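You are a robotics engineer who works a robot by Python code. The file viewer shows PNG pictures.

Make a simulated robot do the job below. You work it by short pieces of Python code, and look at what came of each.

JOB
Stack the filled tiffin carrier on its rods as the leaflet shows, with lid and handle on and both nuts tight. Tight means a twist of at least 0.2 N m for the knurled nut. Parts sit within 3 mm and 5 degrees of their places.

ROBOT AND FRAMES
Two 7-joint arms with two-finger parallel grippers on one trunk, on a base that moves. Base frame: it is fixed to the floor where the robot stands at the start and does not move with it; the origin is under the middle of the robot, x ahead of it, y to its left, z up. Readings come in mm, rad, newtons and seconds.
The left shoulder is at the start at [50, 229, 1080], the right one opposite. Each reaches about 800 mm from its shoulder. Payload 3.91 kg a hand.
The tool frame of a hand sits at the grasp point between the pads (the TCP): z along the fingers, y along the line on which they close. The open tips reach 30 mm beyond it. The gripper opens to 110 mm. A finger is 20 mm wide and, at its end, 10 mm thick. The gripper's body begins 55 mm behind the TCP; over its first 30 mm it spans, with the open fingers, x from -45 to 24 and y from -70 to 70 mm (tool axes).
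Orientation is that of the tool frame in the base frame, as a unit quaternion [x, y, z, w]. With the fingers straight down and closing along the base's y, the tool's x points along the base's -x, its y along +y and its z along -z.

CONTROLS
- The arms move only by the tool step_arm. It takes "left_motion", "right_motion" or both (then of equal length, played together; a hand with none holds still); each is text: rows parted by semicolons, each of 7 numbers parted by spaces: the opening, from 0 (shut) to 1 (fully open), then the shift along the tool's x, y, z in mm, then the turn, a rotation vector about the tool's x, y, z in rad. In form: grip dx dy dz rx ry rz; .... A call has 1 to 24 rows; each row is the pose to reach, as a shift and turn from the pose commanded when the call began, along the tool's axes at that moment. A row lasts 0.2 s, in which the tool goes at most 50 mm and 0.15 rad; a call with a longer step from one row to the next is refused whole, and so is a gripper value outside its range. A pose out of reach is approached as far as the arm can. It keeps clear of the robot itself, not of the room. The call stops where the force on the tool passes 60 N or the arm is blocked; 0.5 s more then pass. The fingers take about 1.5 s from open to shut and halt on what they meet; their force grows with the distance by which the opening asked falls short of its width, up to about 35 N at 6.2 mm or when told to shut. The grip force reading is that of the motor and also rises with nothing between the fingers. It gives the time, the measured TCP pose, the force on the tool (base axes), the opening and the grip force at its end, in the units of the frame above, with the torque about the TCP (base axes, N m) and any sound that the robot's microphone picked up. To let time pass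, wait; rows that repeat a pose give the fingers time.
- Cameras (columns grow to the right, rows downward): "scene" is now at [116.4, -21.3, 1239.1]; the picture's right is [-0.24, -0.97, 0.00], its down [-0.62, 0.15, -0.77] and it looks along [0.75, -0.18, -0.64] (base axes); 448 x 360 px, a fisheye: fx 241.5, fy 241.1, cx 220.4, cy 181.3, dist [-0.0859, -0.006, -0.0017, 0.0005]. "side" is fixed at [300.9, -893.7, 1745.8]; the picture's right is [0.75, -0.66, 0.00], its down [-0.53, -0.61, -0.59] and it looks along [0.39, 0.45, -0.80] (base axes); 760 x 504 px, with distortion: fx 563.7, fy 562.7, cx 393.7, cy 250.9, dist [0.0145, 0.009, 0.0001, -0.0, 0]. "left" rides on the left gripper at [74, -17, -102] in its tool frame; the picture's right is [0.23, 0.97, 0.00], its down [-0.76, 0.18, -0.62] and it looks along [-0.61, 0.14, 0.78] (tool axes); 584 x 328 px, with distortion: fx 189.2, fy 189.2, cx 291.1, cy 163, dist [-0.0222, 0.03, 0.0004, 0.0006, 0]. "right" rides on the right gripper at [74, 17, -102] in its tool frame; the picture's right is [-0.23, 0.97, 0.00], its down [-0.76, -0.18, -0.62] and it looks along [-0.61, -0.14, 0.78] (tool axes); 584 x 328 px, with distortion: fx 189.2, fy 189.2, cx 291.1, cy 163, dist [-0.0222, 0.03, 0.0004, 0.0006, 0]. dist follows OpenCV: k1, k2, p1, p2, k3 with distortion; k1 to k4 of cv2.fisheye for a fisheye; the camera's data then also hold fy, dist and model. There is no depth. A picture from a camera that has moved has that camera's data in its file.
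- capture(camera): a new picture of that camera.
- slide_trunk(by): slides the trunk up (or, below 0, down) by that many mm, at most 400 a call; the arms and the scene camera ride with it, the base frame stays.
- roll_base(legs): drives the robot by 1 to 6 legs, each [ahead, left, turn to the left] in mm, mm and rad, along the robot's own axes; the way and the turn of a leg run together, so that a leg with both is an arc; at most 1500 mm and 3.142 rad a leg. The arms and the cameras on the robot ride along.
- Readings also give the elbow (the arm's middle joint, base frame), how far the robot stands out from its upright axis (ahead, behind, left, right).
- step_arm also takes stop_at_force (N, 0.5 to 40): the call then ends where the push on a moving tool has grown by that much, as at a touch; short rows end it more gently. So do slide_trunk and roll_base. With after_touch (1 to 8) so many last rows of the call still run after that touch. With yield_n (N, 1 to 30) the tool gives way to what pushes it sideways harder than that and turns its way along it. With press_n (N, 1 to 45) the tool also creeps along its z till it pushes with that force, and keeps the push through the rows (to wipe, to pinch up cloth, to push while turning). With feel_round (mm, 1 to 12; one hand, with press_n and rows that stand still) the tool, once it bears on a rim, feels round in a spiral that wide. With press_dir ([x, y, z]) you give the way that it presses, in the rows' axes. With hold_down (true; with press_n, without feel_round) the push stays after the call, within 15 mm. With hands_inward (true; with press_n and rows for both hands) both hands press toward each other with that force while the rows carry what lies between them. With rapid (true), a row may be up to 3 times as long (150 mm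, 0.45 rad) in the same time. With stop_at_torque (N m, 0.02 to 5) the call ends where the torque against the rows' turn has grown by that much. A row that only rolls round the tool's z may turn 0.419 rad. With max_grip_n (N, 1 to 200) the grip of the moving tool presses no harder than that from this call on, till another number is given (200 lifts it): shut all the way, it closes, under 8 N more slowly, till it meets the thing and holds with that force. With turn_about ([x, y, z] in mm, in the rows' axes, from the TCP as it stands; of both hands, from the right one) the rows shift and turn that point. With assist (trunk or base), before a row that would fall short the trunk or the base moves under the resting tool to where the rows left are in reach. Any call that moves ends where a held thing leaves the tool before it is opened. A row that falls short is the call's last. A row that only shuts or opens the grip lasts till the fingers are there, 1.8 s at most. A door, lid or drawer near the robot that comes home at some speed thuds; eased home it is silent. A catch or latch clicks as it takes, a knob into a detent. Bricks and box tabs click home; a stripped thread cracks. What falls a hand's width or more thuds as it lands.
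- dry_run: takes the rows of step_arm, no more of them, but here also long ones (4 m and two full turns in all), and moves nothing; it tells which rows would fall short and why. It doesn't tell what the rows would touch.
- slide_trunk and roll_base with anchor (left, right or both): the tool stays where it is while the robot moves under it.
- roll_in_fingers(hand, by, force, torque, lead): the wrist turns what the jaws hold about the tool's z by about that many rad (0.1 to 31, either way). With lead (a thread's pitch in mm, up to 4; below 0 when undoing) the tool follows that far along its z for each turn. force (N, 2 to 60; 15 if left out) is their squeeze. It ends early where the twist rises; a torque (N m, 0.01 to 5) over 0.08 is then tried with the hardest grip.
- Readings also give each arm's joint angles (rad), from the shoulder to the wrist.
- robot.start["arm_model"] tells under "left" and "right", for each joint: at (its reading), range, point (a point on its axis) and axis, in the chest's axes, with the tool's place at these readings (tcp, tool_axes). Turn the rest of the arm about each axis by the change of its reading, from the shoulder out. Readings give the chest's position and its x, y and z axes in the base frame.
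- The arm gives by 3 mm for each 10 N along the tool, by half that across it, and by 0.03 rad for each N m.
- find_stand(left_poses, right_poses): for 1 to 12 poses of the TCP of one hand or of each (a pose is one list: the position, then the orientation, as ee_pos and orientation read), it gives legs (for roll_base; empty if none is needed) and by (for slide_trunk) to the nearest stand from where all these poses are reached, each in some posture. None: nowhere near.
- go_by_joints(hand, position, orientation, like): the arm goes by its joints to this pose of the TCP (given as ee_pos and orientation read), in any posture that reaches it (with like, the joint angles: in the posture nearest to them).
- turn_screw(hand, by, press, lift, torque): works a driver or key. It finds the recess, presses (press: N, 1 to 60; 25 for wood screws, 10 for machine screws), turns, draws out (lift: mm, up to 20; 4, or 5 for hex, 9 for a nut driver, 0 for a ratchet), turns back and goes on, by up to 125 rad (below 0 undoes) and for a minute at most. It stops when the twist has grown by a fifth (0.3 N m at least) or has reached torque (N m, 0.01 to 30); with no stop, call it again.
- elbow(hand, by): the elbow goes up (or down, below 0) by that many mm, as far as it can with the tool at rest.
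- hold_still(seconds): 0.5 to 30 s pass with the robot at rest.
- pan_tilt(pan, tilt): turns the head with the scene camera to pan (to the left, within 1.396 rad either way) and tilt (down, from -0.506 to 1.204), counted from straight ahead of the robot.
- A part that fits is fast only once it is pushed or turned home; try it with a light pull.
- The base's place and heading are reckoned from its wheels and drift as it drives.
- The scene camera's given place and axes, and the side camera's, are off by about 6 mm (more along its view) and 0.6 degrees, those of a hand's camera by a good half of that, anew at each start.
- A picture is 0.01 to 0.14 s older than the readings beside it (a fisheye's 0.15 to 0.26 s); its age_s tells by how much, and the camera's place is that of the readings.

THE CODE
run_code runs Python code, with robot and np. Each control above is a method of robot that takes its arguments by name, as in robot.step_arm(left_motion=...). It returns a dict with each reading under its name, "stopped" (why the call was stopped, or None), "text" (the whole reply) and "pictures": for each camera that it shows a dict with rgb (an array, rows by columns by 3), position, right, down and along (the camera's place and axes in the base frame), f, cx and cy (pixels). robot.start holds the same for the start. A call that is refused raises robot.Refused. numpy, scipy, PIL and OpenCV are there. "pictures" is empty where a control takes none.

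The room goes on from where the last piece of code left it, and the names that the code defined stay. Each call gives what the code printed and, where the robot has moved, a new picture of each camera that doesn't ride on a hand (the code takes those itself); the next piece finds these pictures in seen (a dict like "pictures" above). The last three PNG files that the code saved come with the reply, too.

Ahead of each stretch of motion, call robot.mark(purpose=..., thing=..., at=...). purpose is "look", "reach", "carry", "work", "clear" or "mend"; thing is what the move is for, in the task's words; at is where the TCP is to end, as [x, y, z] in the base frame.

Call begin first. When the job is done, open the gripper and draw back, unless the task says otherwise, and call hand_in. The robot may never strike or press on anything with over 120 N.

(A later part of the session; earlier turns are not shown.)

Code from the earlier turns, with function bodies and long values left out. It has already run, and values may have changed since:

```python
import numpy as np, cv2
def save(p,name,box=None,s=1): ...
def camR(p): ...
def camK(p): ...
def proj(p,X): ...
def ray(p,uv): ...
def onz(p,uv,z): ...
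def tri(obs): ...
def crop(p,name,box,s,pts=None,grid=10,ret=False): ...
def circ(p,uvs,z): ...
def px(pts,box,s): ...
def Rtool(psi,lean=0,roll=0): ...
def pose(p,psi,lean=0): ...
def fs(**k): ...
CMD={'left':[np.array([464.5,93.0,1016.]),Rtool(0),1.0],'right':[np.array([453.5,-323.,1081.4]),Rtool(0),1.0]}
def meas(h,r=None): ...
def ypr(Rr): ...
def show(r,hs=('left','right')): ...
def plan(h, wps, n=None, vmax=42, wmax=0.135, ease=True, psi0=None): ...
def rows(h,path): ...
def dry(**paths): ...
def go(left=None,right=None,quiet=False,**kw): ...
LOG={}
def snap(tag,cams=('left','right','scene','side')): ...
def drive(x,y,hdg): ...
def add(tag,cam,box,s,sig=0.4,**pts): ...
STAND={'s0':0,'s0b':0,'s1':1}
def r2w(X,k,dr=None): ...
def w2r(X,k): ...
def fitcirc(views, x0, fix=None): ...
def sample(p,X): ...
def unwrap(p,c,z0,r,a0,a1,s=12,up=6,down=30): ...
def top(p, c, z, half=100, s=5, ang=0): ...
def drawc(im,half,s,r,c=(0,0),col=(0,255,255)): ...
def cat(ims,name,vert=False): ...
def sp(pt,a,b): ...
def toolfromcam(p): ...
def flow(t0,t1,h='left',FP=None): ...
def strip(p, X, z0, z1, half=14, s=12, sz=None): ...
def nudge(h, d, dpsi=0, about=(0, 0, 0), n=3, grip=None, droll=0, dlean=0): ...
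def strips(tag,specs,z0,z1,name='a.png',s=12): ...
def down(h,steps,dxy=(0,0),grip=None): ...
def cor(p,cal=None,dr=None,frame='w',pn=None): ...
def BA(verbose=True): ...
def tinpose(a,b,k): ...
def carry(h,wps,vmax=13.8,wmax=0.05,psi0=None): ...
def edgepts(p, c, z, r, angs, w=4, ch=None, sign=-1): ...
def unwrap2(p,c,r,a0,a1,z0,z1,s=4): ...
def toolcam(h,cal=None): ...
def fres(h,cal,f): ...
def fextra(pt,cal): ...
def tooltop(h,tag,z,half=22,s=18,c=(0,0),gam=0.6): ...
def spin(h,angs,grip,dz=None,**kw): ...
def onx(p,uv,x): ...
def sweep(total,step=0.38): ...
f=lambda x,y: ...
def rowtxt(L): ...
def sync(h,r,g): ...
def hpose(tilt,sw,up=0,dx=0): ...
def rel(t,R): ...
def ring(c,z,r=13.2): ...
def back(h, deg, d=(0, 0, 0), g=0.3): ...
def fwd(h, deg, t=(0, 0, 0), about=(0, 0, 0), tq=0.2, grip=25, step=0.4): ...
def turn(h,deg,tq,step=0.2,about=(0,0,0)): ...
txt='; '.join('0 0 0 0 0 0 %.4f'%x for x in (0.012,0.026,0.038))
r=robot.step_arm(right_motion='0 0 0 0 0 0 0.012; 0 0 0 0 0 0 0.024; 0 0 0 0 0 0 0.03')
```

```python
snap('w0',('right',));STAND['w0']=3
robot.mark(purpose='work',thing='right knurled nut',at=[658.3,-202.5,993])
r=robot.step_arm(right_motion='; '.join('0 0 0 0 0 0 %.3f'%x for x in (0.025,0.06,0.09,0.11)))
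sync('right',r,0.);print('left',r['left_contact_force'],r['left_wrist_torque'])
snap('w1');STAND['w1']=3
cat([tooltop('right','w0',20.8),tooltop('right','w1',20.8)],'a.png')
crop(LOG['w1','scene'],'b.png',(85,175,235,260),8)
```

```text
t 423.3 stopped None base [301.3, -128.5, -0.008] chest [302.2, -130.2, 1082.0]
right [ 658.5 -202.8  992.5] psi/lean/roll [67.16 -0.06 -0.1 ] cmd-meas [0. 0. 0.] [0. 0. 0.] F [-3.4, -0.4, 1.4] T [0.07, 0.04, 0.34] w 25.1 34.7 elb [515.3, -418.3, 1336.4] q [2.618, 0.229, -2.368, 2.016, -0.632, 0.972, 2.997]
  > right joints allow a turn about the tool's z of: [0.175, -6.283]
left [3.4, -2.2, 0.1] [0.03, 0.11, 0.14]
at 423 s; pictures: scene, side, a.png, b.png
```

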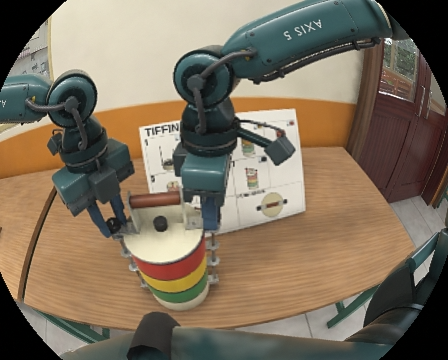

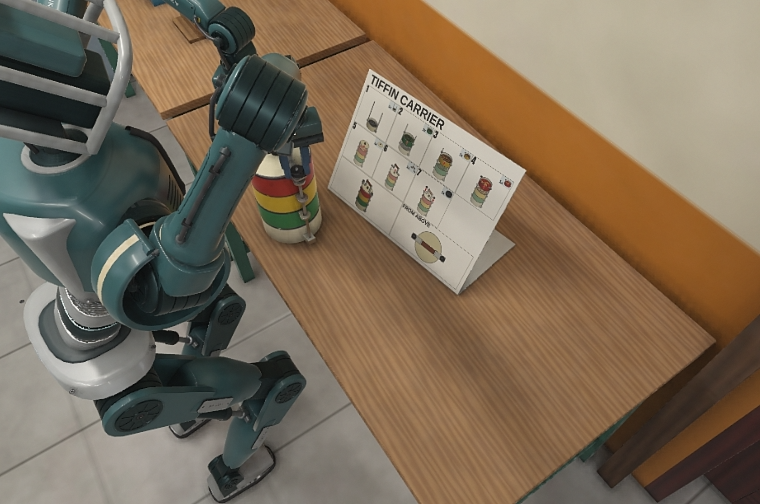

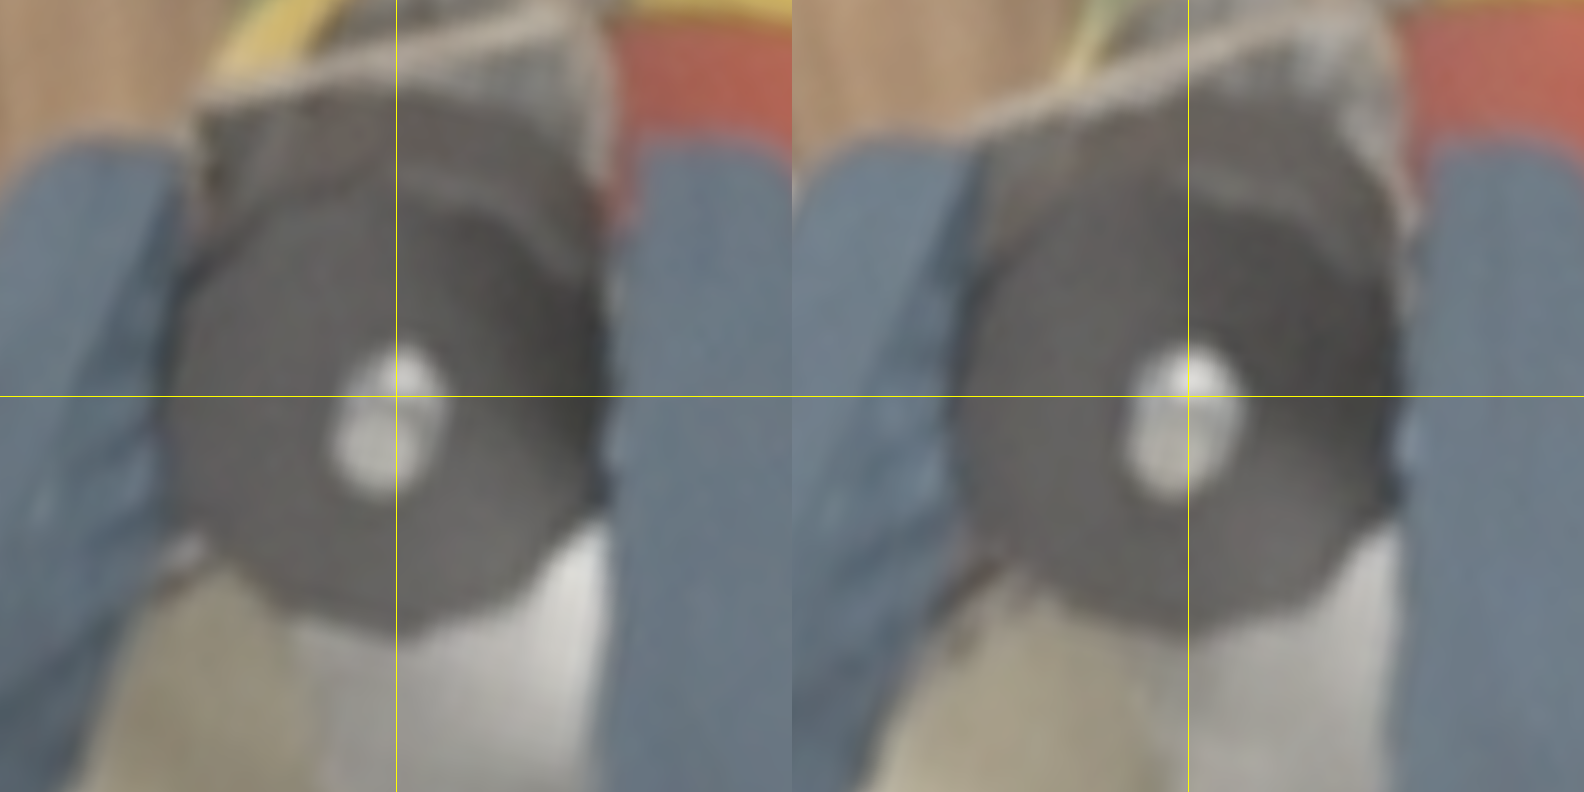

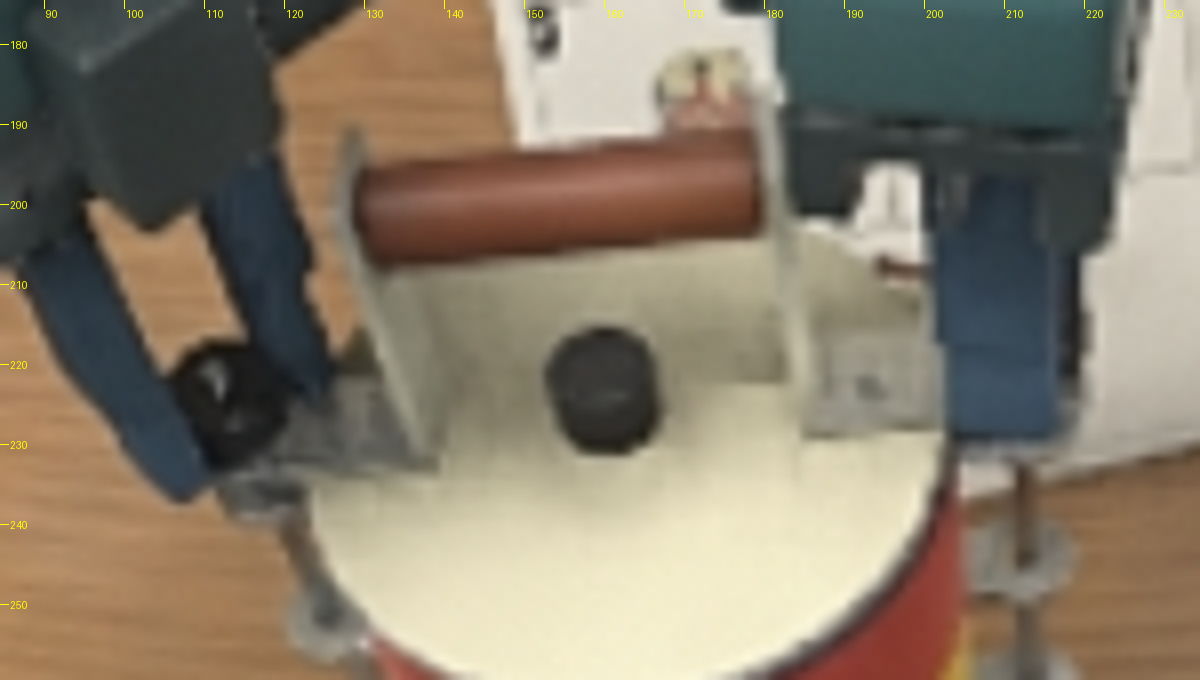

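```python
robot.mark(purpose='work',thing='left knurled nut',at=[669.5,-43.7,993])
r=robot.step_arm(left_motion='; '.join('0 0 0 0 0 0 %.3f'%x for x in (0.02,0.045,0.065,0.08)))
sync('left',r,0.);print('right',r['right_contact_force'],r['right_wrist_torque'])
snap('w2',('left',));STAND['w2']=3
cat([tooltop('left','w1',20.5),tooltop('left','w2',20.5)],'a.png')
```

```text
t 424.3 stopped None base [301.3, -128.6, -0.008] chest [302.3, -130.4, 1082.0]
left [670.3 -43.9 992.9] psi/lean/roll [-142.8     0.04   -0.25] cmd-meas [0. 0. 0.] [0. 0. 0.] F [2.5, -2.9, 0.1] T [0.04, 0.03, 0.45] w 25.4 35.1 elb [554.2, 216.2, 1288.4] q [2.41, 0.442, -2.164, 2.012, -0.918, 1.168, 1.859]
  > left joints allow a turn about the tool's z of: [5.061, -1.571]
right [-3.6, 2.0, 1.3] [-0.04, 0.08, 0.17]
at 424 s; pictures: scene, side, a.png
```

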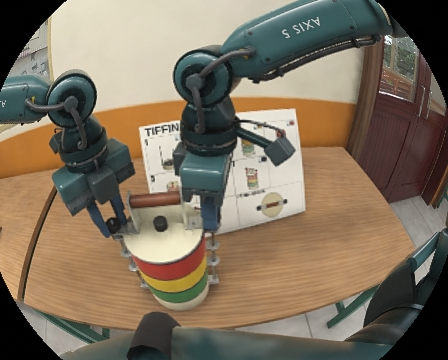

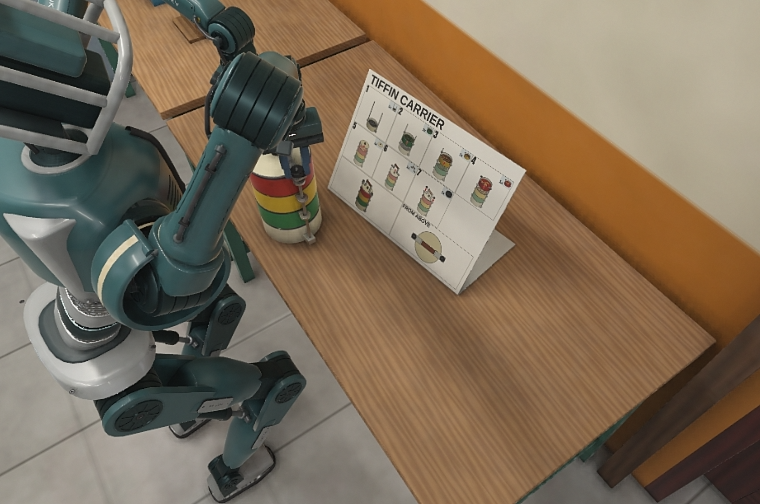

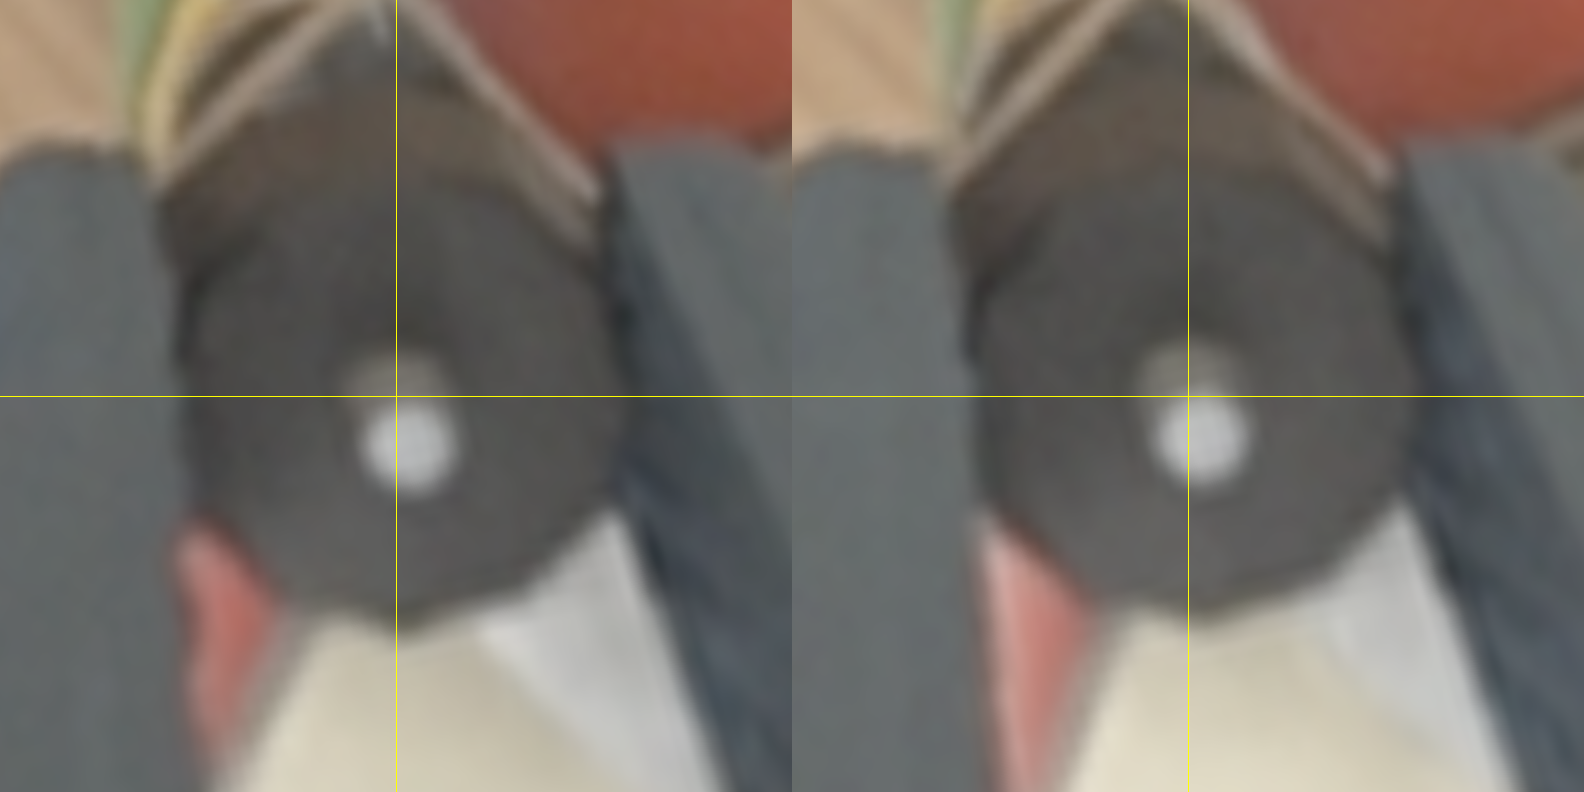

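```python
pl,Ql,_=CMD['left'];pr,Qr,_=CMD['right'];a_l=ypr(Ql)[0];a_r=ypr(Qr)[0]
CMD['left'][2]=CMD['right'][2]=0.33
EL=np.array([590,110,1090.]);ER=np.array([585,-345,1090.])
pL=plan('left',[(pl+[0,0,28],a_l,0,0,.33),(pl+[-8,28,66],a_l,0,0,.4),(EL,a_l-12,0,0,.8)],n=11)
pR=plan('right',[(pr+[0,0,28],a_r,0,0,.33),(pr+[-10,-28,66],a_r+4,0,0,.4),(ER,a_r+30,0,0,.8)],n=11)
pL=[(pl.copy(),Ql,.33)]+pL;pR=[(pr.copy(),Qr,.33)]+pR
dry(left=pL,right=pR)
robot.mark(purpose='clear',thing='tiffin carrier',at=ER.tolist())
r=go(left=pL,right=pR)
snap('w3');STAND['w3']=3
crop(LOG['w3','scene'],'a.png',(95,175,235,320),7.5)
crop(LOG['w3','side'],'b.png',(230,100,345,255),7)
cat([crop(LOG['w3',c],None,(0,0,584,328),1.6,grid=0,ret=True) for c in('left','right')],'c.png',vert=True)
```

```text
every row is in reach
t 428.1 stopped None base [301.3, -128.5, -0.008] chest [302.3, -130.3, 1081.7]
left [ 593.   111.6 1091.2] psi/lean/roll [-155.87    0.      0.  ] cmd-meas [-3.  -1.6 -1.2] [0.   0.   1.07] F [-0.4, 0.3, -0.2] T [0.0, -0.01, -0.01] w 87.7 0.0 elb [436.6, 360.2, 1224.2] q [2.683, 1.07, -2.044, 2.203, -0.867, 1.721, 1.489]
right [ 581.7 -343.  1090.8] psi/lean/roll [96.65  0.19  0.48] cmd-meas [ 3.3 -2.  -0.8] [0.13 0.5  0.51] F [0.5, -0.2, -0.4] T [-0.05, 0.02, 0.01] w 88.3 0.0 elb [435.6, -607.0, 1250.8] q [2.712, 0.97, -2.059, 2.229, -0.812, 1.627, 2.569]
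  > left joints allow a turn about the tool's z of: [4.712, -1.571]
  > right joints allow a turn about the tool's z of: [0.524, -5.76]
at 428 s; pictures: scene, side, a.png, b.png, c.png
```

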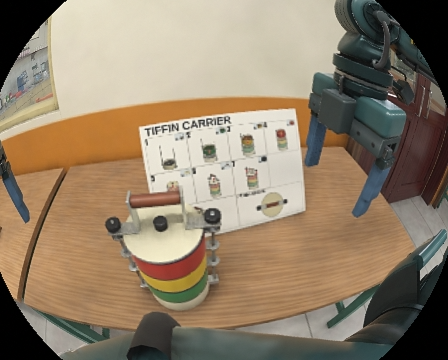

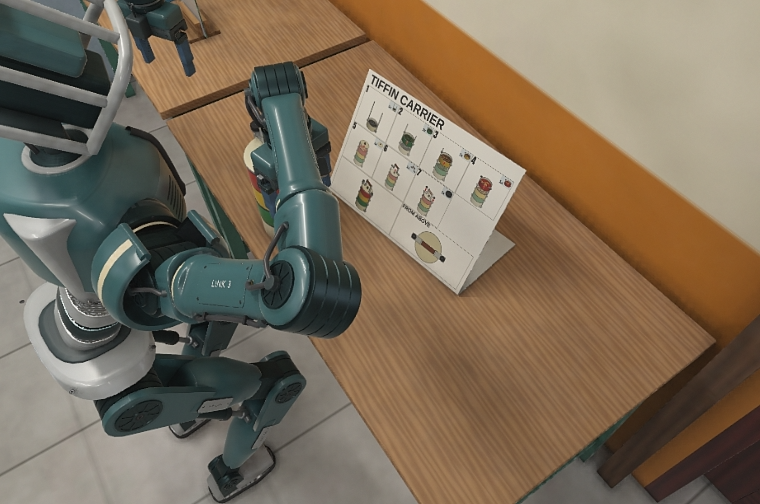

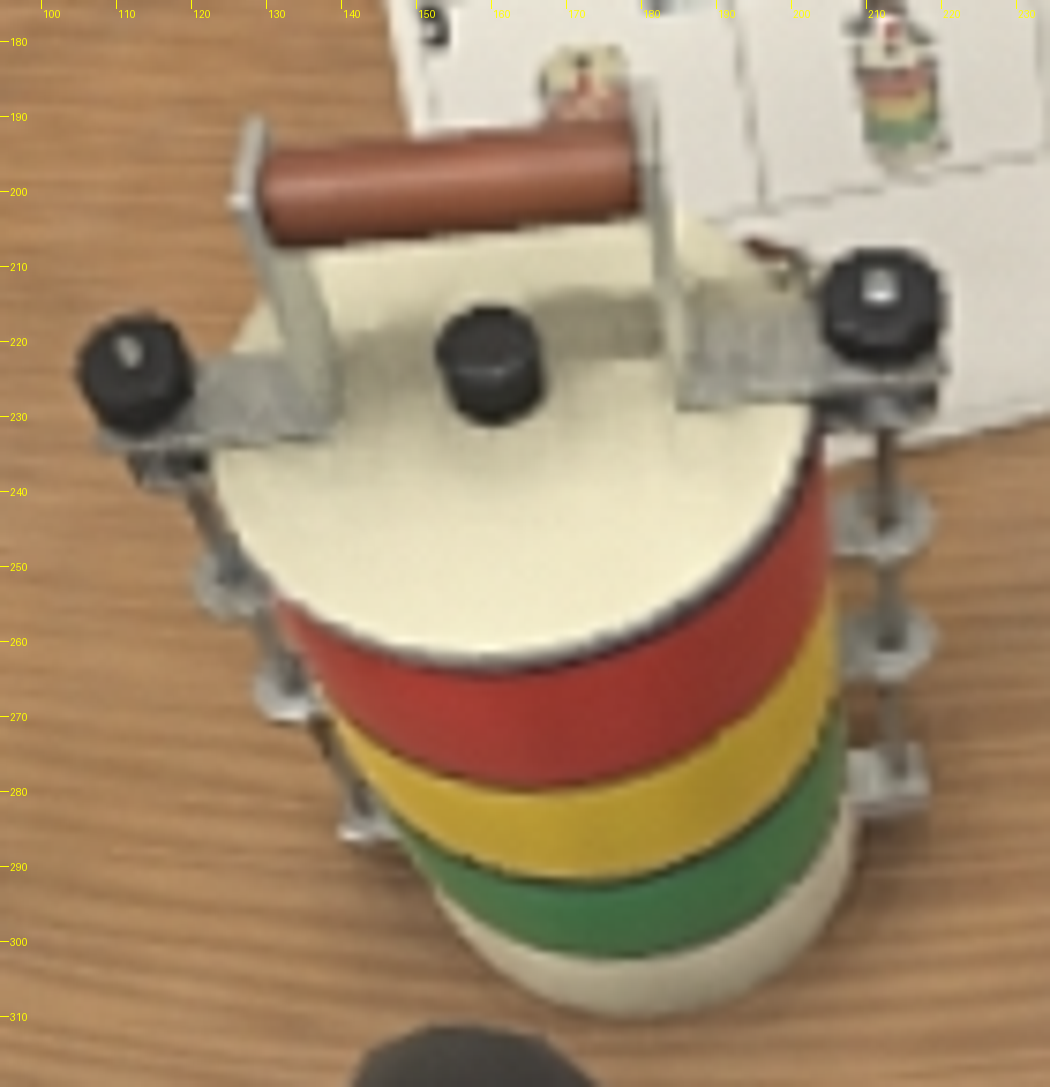

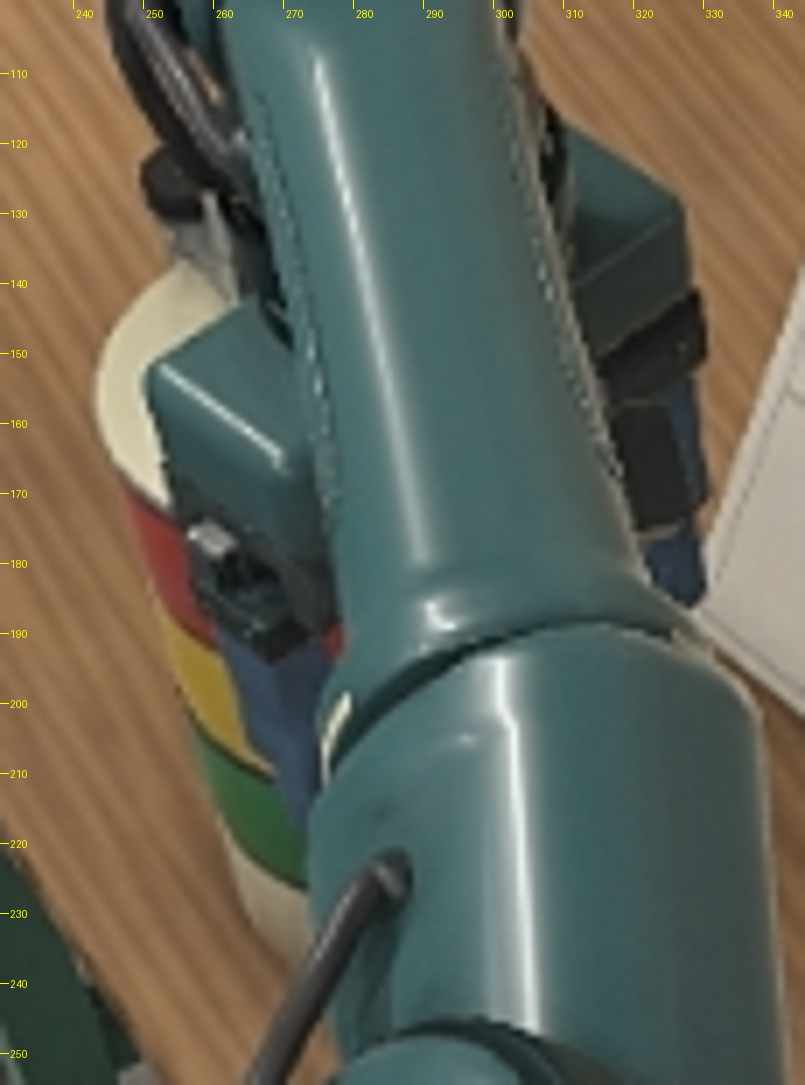

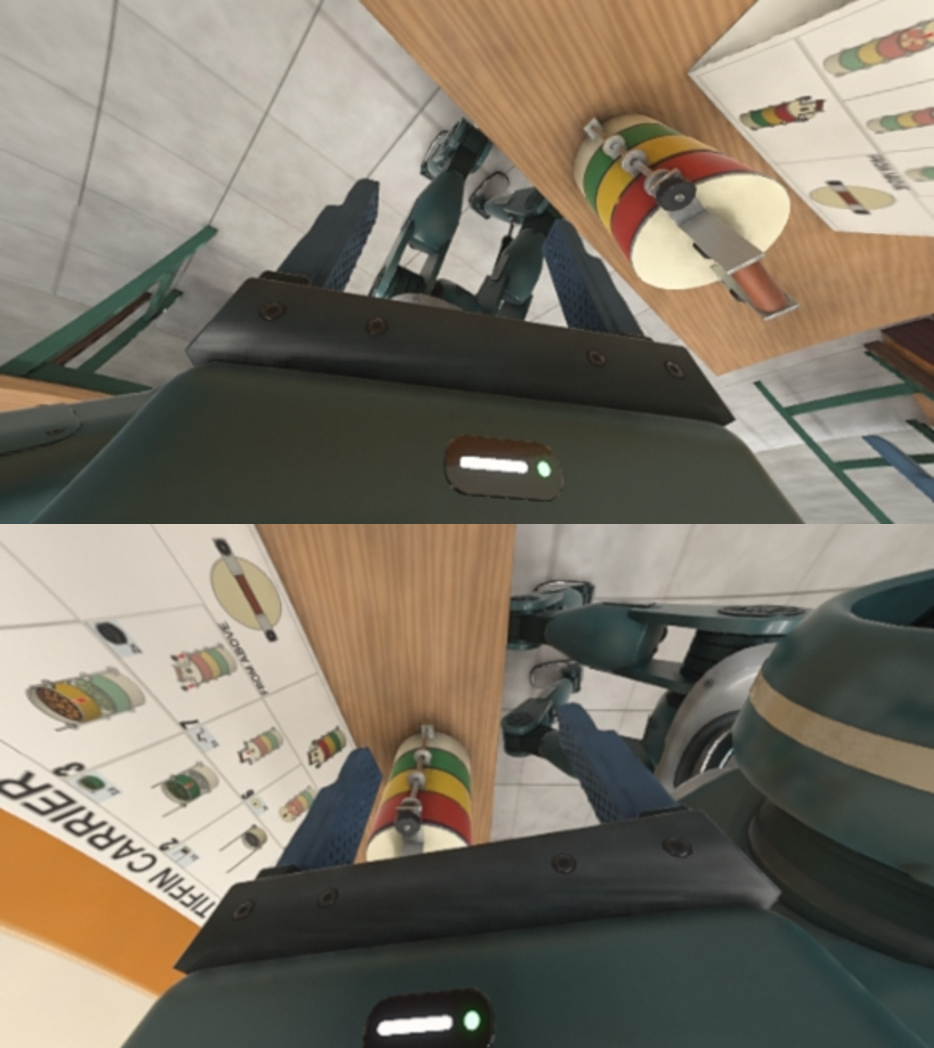

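Request:
hand_in()

```text
Handed in.
```

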